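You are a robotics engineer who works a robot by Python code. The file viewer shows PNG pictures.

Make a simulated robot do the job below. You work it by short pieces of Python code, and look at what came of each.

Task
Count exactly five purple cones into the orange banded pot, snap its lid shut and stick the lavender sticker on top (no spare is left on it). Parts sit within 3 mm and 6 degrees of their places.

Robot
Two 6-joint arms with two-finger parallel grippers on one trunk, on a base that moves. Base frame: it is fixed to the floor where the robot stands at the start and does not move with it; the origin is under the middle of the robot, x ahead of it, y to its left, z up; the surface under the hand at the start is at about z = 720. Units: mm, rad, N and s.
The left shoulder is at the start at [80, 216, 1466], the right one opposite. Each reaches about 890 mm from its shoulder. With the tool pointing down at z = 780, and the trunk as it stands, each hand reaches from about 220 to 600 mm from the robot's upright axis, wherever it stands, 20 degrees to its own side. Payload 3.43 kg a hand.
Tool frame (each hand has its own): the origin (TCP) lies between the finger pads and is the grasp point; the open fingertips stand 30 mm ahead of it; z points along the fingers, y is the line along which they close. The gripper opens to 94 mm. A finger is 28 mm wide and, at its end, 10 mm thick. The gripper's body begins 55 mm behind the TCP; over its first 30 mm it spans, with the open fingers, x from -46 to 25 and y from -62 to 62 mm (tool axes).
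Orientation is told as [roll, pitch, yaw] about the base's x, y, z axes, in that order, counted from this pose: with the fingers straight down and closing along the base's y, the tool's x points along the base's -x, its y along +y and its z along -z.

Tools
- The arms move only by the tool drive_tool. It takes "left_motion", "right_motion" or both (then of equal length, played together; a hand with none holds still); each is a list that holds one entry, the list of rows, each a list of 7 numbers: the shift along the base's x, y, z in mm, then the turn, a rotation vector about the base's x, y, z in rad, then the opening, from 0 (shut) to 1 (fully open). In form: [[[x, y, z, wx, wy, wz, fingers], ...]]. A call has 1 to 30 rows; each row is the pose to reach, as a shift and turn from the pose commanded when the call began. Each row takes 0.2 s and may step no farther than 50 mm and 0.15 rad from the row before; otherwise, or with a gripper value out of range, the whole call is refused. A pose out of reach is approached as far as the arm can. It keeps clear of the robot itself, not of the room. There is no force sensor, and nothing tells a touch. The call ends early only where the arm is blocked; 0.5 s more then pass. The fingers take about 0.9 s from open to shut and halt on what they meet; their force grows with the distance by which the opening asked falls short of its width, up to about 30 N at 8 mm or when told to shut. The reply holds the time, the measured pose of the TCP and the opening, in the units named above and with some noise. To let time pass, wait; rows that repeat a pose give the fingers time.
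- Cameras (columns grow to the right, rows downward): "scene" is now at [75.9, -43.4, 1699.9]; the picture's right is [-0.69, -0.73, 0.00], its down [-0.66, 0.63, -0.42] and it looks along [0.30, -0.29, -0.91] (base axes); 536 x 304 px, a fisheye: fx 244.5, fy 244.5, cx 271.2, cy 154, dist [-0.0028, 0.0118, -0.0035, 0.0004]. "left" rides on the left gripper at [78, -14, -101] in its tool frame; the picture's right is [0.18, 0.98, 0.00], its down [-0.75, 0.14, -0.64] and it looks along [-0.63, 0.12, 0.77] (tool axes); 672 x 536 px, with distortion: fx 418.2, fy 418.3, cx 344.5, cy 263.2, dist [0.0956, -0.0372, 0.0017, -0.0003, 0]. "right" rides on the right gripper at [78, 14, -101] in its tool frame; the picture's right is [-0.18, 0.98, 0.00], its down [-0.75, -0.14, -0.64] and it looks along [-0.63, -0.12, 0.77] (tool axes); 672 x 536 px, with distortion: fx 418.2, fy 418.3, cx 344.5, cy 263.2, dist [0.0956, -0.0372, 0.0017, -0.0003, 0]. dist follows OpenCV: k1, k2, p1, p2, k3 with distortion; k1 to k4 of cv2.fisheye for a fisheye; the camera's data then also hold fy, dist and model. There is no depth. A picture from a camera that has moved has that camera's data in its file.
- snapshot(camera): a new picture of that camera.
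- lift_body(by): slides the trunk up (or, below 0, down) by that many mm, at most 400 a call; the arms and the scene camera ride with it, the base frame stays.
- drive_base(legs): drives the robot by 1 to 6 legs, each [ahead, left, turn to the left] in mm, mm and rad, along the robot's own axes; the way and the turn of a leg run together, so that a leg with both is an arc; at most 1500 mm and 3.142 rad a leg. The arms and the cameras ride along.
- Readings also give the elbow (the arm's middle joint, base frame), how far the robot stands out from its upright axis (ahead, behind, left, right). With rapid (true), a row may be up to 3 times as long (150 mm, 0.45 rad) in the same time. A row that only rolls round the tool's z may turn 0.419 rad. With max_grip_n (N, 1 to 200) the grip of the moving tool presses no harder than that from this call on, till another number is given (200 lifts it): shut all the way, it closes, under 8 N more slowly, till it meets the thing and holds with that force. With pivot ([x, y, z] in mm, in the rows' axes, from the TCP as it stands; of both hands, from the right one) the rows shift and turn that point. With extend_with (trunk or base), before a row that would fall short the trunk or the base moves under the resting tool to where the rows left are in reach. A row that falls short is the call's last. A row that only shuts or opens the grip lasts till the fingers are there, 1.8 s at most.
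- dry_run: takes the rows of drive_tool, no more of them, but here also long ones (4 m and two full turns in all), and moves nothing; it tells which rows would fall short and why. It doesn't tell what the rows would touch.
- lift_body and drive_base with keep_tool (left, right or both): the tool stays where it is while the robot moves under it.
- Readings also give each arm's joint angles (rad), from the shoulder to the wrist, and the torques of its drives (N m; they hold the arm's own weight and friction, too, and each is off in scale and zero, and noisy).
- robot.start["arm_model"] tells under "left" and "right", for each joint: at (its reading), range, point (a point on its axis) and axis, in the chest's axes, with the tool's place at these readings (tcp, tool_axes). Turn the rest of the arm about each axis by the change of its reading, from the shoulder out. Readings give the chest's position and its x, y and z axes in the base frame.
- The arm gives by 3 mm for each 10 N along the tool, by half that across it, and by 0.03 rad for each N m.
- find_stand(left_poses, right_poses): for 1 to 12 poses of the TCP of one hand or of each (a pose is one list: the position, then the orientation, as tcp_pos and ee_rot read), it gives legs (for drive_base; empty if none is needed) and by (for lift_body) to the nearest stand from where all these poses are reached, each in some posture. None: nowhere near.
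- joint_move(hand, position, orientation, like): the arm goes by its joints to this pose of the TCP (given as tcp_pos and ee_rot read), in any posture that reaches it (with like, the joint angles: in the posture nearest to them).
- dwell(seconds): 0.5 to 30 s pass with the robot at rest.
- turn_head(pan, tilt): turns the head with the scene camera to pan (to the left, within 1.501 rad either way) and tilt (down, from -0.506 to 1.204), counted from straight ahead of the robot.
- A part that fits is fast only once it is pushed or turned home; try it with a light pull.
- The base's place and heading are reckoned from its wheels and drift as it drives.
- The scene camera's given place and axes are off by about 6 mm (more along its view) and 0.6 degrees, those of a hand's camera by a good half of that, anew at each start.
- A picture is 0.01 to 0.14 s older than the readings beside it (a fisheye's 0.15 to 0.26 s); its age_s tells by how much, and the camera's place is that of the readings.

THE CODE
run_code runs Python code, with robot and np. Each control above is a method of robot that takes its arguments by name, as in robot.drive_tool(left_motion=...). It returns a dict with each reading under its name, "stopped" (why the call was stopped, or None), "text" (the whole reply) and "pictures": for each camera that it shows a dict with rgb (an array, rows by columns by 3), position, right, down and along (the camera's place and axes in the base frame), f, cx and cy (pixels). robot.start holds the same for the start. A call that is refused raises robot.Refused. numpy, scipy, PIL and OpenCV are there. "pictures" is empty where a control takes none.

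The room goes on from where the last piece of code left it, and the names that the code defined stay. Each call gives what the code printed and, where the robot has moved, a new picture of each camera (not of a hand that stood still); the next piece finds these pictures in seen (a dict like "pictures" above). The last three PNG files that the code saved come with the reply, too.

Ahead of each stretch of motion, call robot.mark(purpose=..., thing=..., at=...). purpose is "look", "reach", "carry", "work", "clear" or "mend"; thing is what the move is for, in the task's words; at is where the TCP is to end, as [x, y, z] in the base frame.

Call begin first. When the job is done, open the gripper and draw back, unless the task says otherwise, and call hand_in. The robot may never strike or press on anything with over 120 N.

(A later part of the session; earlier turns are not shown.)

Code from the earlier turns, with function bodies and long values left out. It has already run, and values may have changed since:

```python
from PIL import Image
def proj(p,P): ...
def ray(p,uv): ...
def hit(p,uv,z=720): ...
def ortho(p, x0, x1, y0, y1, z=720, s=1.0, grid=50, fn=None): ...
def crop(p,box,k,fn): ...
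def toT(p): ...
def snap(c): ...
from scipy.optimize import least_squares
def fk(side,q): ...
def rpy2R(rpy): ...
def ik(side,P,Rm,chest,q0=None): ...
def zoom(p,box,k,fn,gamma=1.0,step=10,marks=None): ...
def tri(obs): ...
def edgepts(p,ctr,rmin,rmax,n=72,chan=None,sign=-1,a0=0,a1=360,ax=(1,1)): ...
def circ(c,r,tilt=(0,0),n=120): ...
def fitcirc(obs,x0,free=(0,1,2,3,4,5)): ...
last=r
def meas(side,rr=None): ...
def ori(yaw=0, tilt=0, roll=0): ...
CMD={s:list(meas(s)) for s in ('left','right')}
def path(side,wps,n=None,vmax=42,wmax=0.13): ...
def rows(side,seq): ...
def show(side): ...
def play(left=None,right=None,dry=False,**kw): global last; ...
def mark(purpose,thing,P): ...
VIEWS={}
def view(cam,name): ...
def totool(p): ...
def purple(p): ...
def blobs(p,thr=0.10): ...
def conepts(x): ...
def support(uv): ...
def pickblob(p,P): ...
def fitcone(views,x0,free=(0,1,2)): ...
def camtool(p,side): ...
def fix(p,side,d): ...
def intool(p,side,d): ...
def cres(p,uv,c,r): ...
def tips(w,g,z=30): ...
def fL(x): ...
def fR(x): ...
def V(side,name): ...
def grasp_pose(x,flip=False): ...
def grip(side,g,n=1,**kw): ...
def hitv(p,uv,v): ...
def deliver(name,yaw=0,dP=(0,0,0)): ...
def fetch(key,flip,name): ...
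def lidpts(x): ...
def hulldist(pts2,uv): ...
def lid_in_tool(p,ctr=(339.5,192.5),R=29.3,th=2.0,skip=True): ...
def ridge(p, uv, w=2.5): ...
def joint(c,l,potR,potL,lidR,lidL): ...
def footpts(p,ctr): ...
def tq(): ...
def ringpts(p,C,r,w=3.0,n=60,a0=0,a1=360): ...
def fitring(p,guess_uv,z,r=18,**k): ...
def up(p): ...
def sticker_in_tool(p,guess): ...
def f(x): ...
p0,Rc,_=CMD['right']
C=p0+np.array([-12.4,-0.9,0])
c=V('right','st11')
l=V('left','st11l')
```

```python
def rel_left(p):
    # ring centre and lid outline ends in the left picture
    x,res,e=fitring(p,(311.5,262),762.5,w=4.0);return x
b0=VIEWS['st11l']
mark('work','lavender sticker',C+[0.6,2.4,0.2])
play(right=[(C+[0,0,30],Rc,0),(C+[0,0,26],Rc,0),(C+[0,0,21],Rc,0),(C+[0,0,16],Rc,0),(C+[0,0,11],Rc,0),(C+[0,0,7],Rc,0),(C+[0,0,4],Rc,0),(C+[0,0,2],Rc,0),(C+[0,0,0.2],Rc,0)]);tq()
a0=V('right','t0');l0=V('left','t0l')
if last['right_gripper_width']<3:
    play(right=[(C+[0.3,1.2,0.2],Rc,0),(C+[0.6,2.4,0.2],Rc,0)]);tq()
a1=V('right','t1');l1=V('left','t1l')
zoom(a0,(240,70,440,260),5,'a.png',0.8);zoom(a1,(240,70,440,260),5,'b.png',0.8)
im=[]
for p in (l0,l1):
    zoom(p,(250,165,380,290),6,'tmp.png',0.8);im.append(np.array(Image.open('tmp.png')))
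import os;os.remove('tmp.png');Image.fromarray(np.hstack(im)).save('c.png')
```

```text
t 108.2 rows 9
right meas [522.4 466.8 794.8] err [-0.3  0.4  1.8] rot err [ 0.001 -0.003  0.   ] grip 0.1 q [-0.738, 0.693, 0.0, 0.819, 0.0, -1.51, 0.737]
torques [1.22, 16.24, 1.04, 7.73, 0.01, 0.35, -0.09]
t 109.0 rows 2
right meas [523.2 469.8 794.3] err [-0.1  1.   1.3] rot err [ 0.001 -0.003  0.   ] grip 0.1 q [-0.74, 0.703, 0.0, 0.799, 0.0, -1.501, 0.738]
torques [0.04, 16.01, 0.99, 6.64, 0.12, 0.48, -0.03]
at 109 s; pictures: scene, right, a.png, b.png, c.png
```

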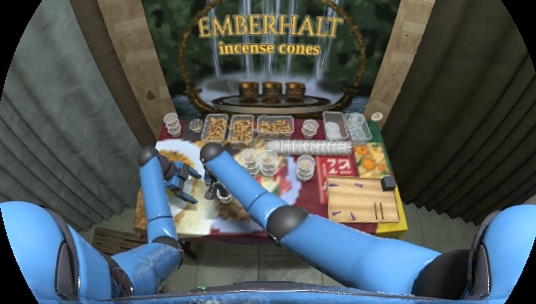

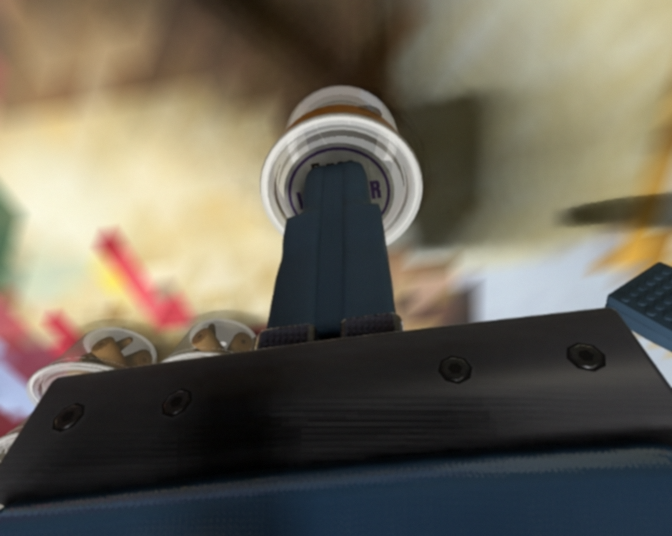

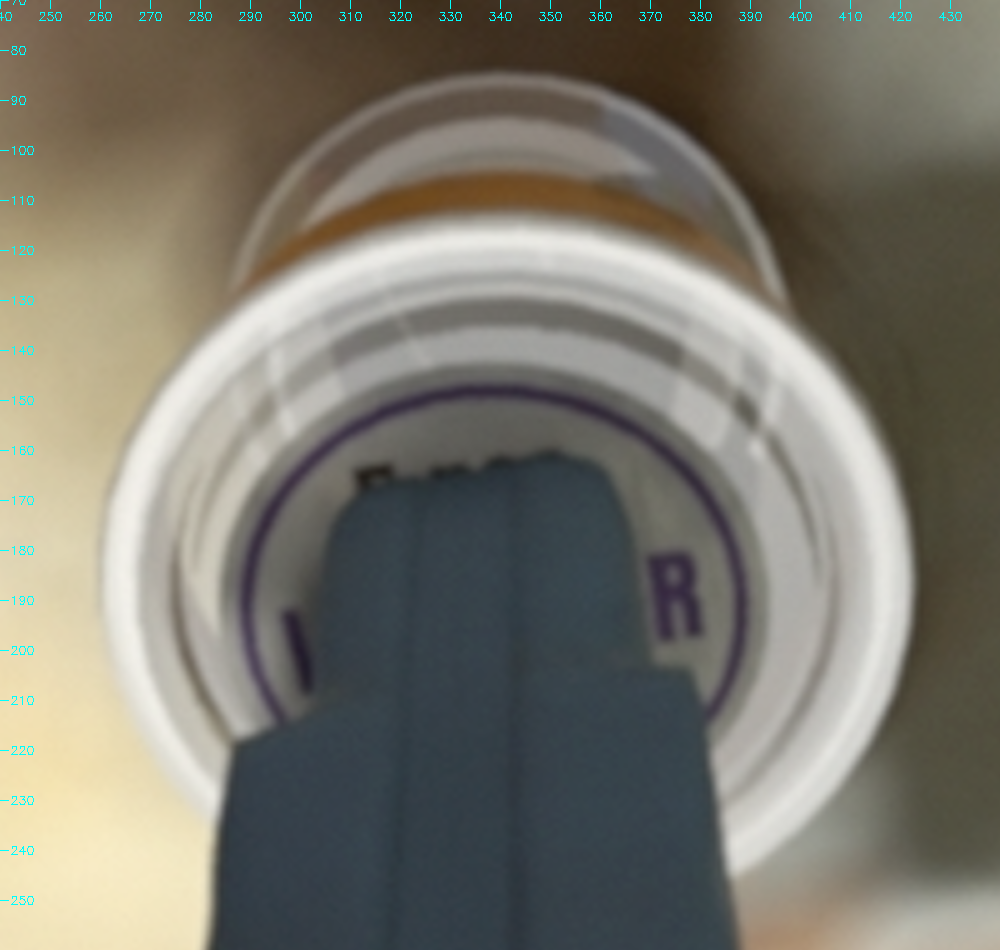

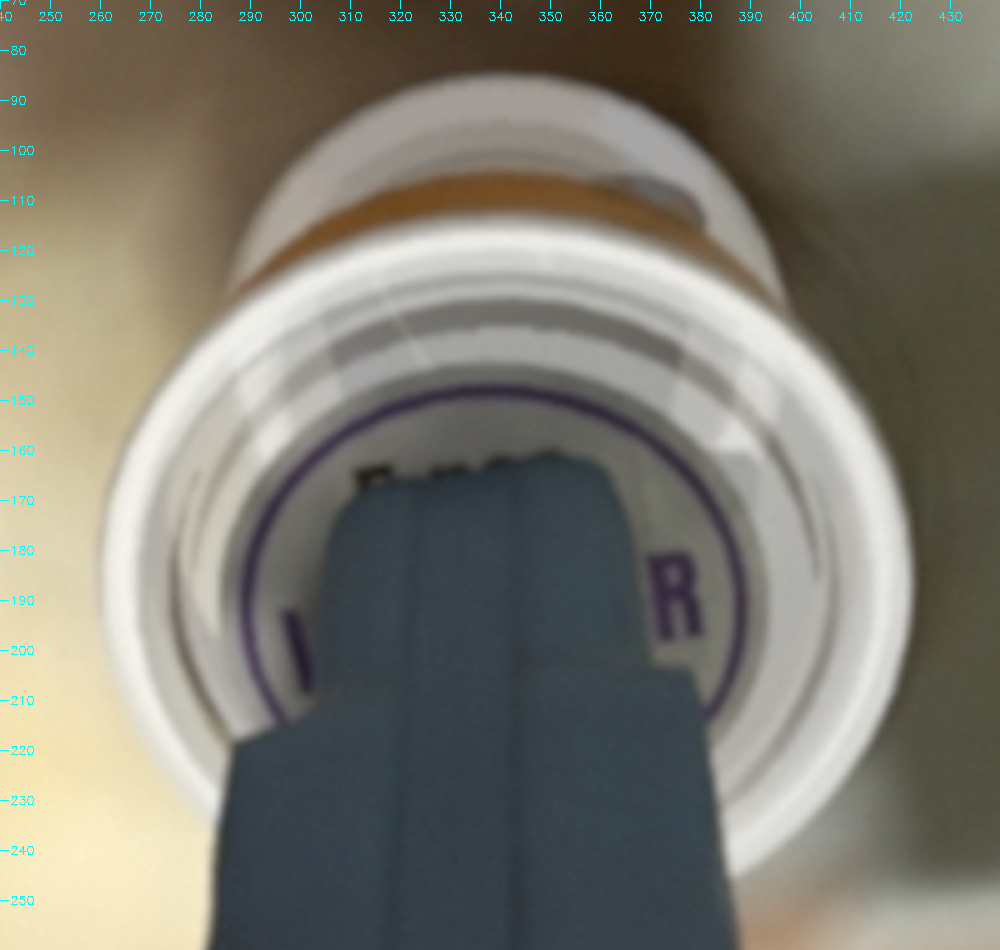

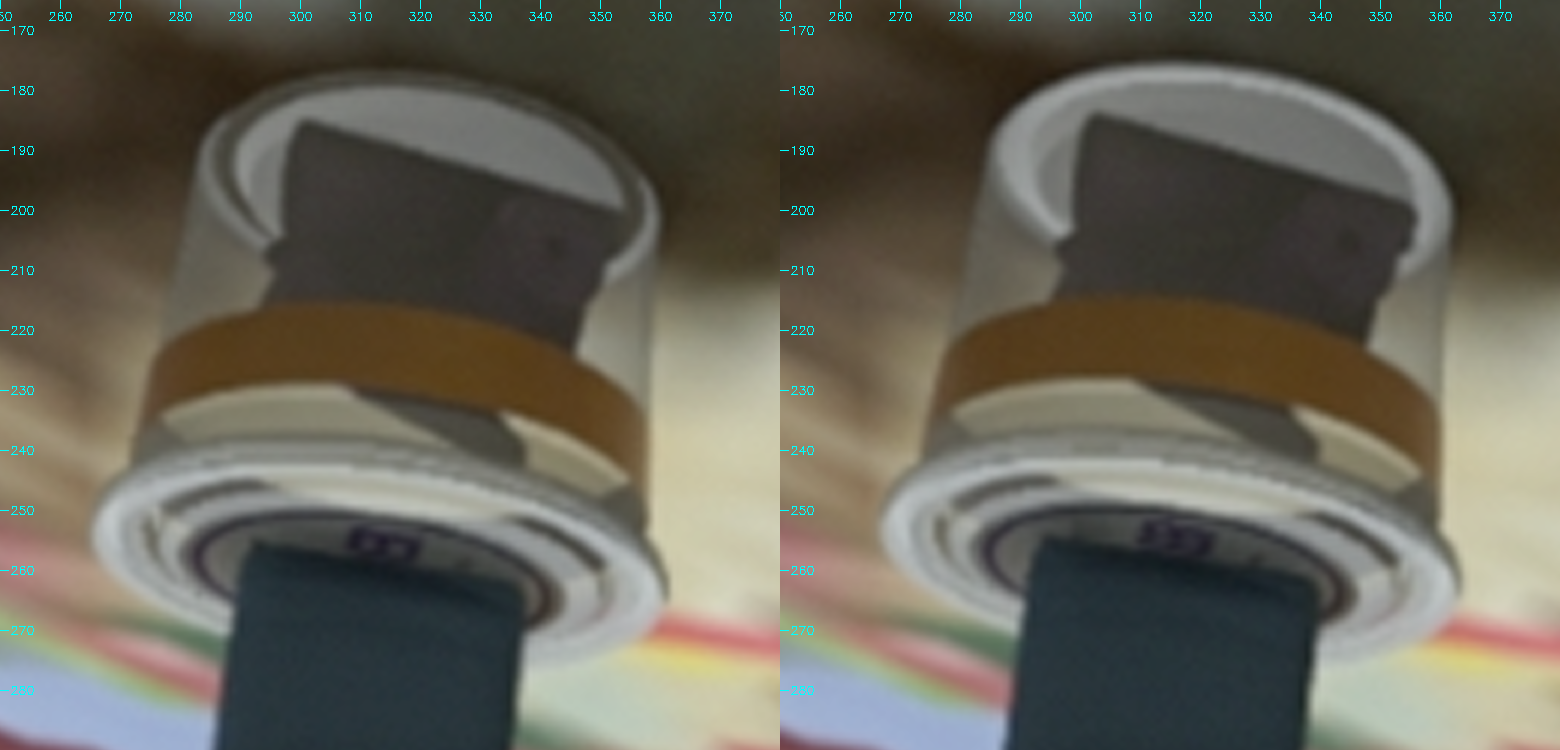

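```python
p0,Rc,_=CMD['right']
mark('clear','orange banded pot',p0+[-6,-4,52])
play(right=[(p0+[0,0,3],Rc,0),(p0+[0,0,12],Rc,0),(p0+[-1,-1,26],Rc,50),(p0+[-3,-2,40],Rc,94),(p0+[-5,-3,49],Rc,94),(p0+[-6,-4,52],Rc,94)])
c=V('right','fin');l=V('left','finl')
z=762.0;C0=np.r_[p0[:2],z]
xs,res,e=fitring(c,proj(c,C0)[0],z,w=6.0);xs,res,e=fitring(c,proj(c,xs[:3])[0],z);print('sticker',xs.round(2),res.round(3))
print('tilt',fitcirc([(c,e)],xs,free=(0,1,3,4,5)))
uv=proj(c,circ(xs[:3],29.4));ctr=(uv.min(0)+uv.max(0))/2;rad=(uv.max(0)-uv.min(0))/2
eo=edgepts(c,ctr,rad[0]-5,rad[0]+6,ax=(1,rad[1]/rad[0]))
s=least_squares(lambda x:hulldist(proj(c,lidpts(np.r_[x[0],x[1],z-1.25,x[2],0,0,2.3])),eo)/0.4,[xs[0],xs[1],29.4],loss='cauchy');print('lid',s.x.round(2),'offset',(xs[:2]-s.x[:2]).round(2))
zoom(c,(250,40,450,240),6,'a.png',0.8,marks=[e,eo])
```

```text
t 110.5 rows 6
right meas [516.6 464.  845. ] err [-0.7 -0.8 -0. ] rot err [-0.001  0.002 -0.001] grip 93.6 q [-0.74, 0.654, 0.0, 1.045, 0.0, -1.702, 0.74]
sticker [522.94 467.58 762.    17.92   0.     0.  ] 0.049
tilt (array([522.9442929 , 467.59285337, 762.        ,  17.92114967,  -0.00933575,   0.00265901]), np.float64(0.024120552000262308))
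lid [523.54 468.43  28.92] offset [-0.6  -0.85]
at 110 s; pictures: scene, right, a.png
```

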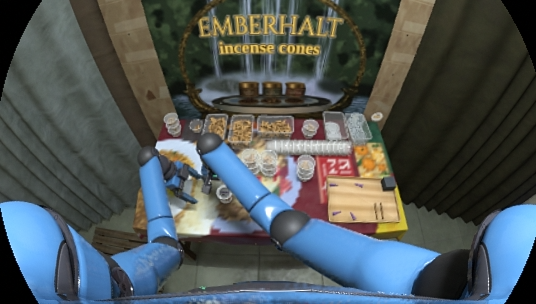

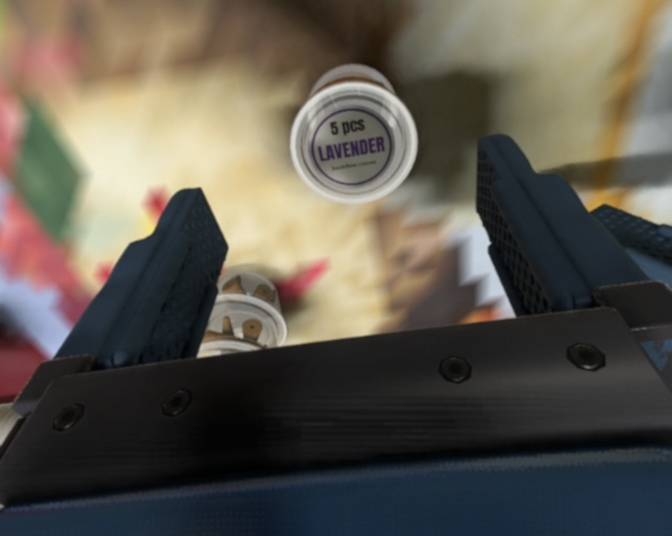

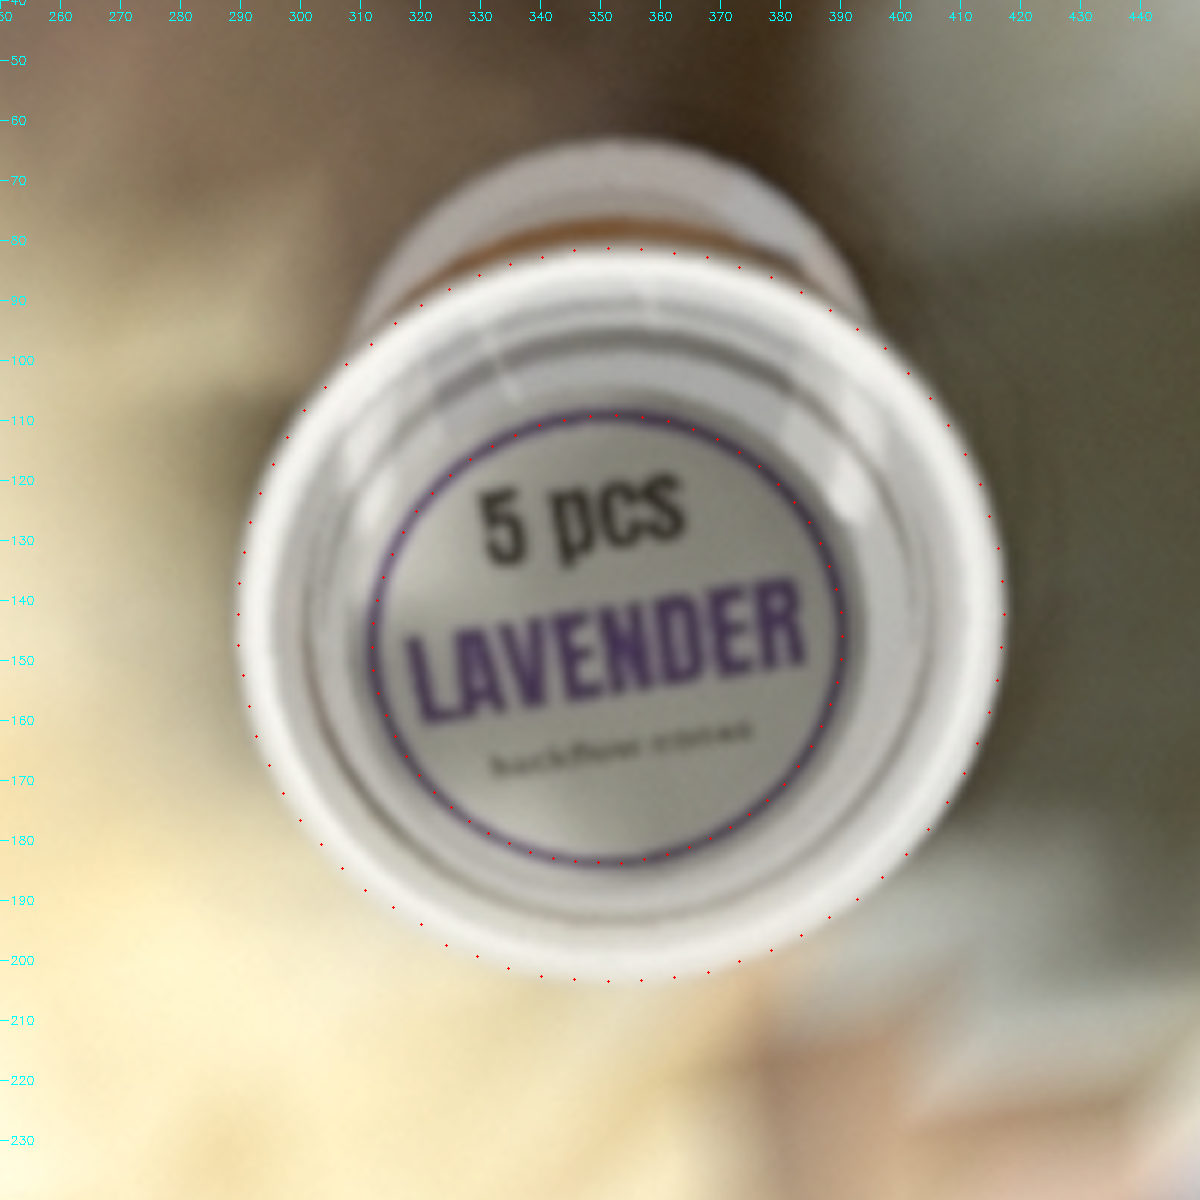

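```python
sr=path('right',[((480,350,880),ori(0,8),94)]);sl=path('left',[((495,650,855),ori(-85,30),94)],n=len(sr))
t=robot.dry_run(left_motion=rows('left',sl),right_motion=rows('right',sr))['text'];print(t)
if 'every row is in reach' in t:
    mark('clear','orange banded pot',(480,350,880))
    play(left=sl,right=sr)
sc=view('scene','end');crop(sc,(130,100,420,245),5,'a.png')
```

```text
left hand would fall short: row 4, 5 (row 4: joint 5 at its end (1 is at the shoulder); short by 12.0 mm and 0.017 rad; the last pose is in reach with the trunk moved by 50.0 mm; with extend_with the robot looks for a place from which the rows are in reach)
at 110 s; pictures: scene, a.png
```

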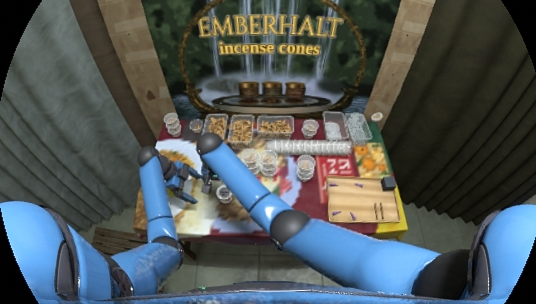

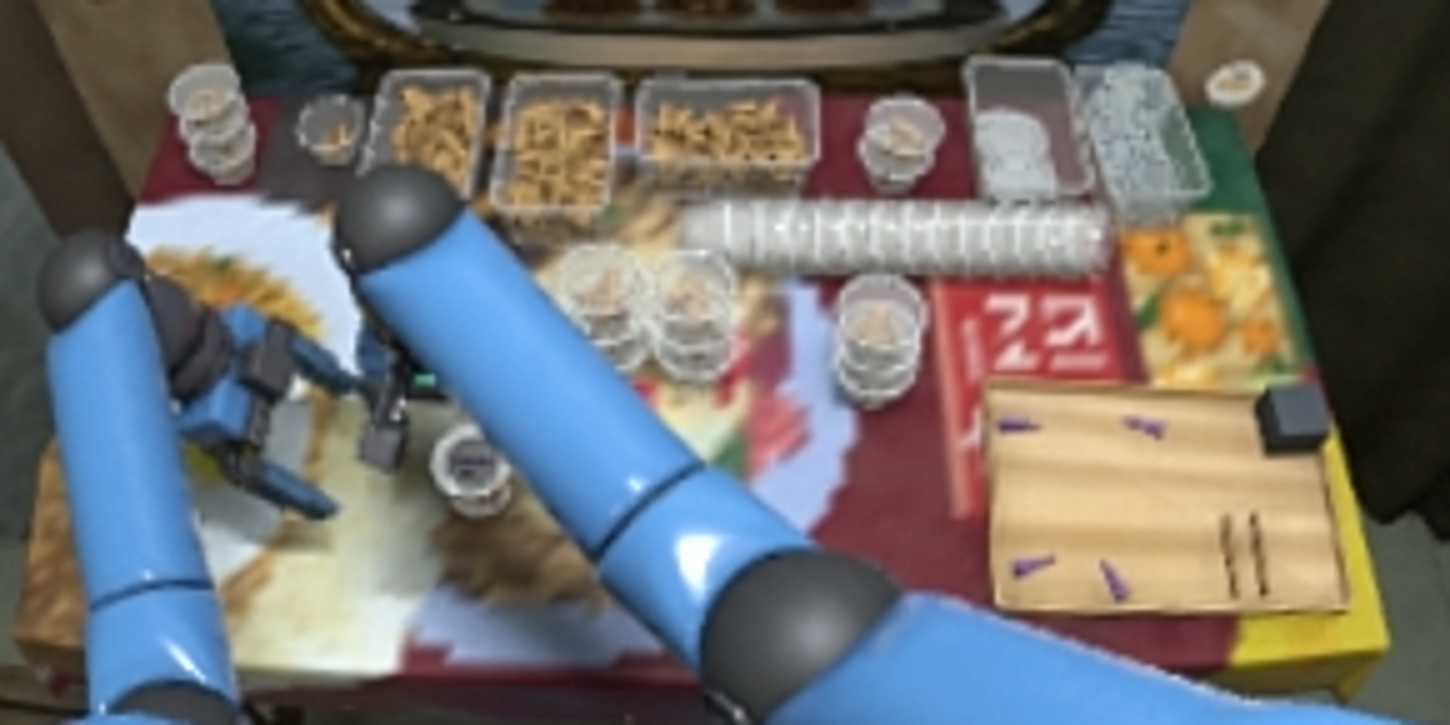

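```python
mark('clear','orange banded pot',CMD['right'][0]+[0,0,140])
last=robot.lift_body(by=140);print(last['stopped'],last['left_tcp_pos'],last['right_tcp_pos'],last['left_gripper_width'],last['right_gripper_width'])
sc=view('scene','end');crop(sc,(130,100,420,245),5,'a.png')
```

```text
None [778.6, 89.0, 943.4] [695.3, 2.8, 984.1] 94.1 93.6
at 113 s; pictures: scene, right, left, a.png
```

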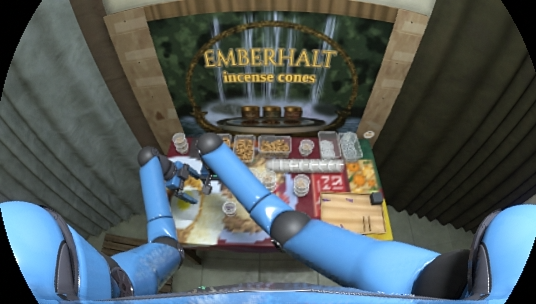

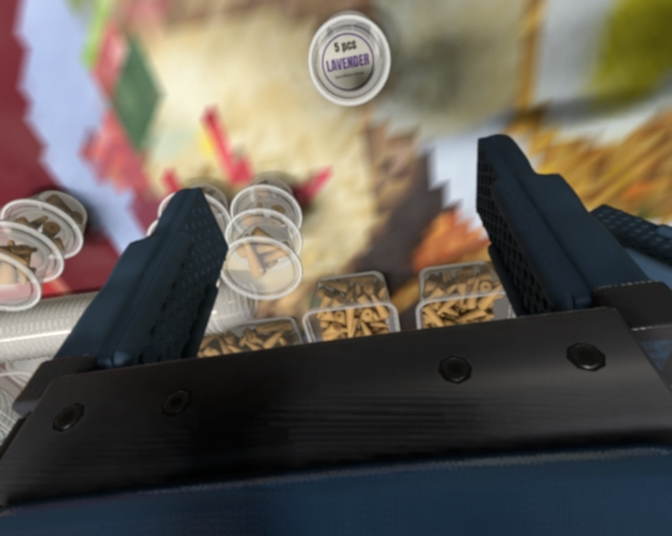

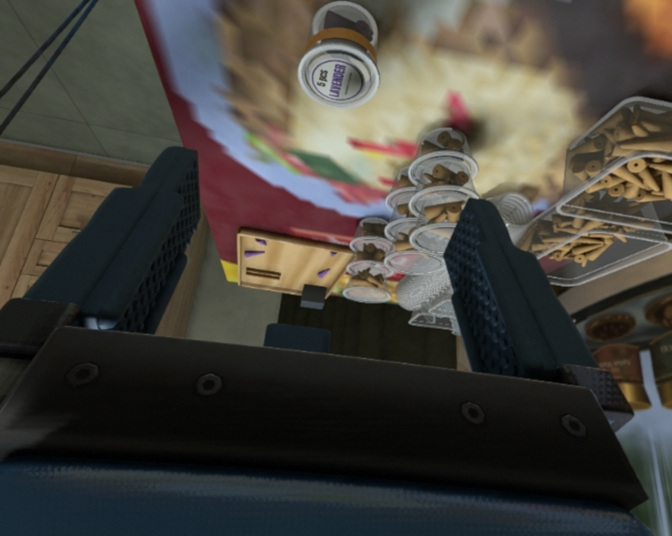

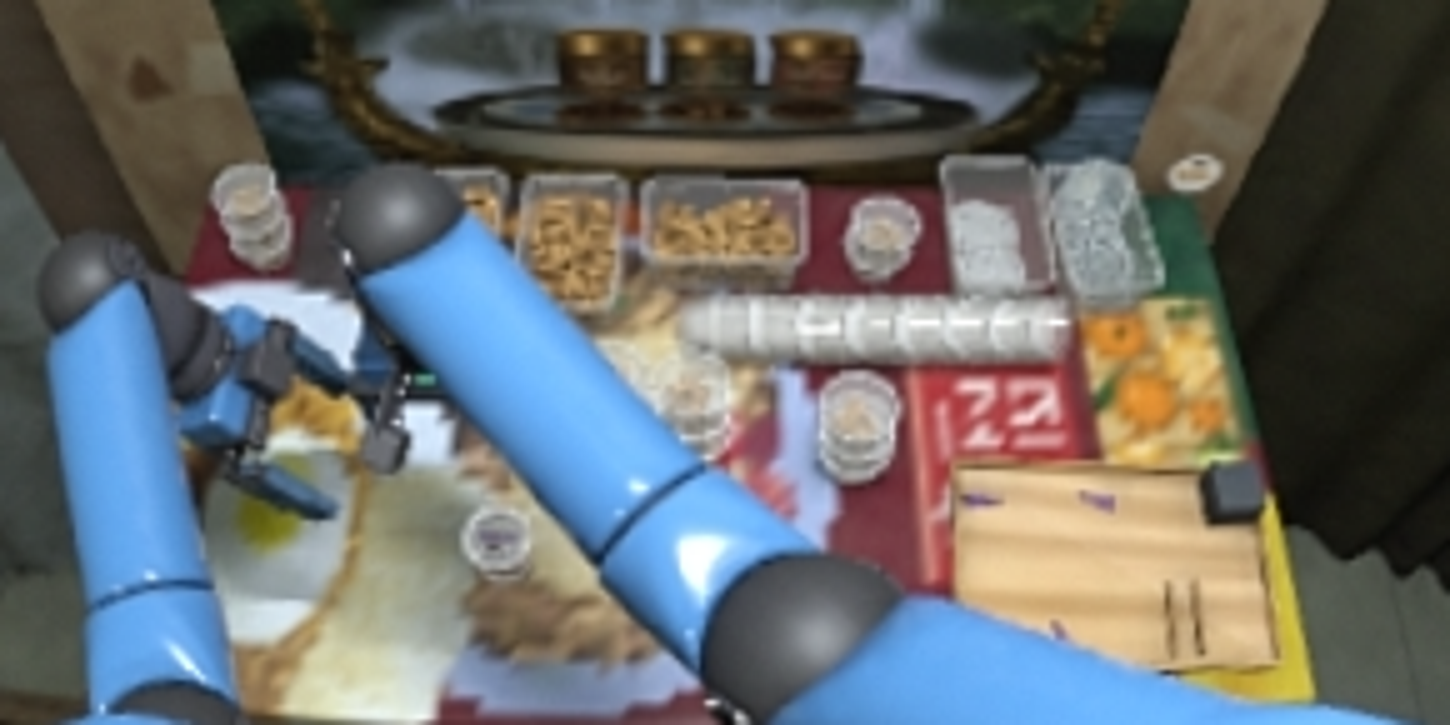

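Request:
hand_in()

```text
Handed in.
```

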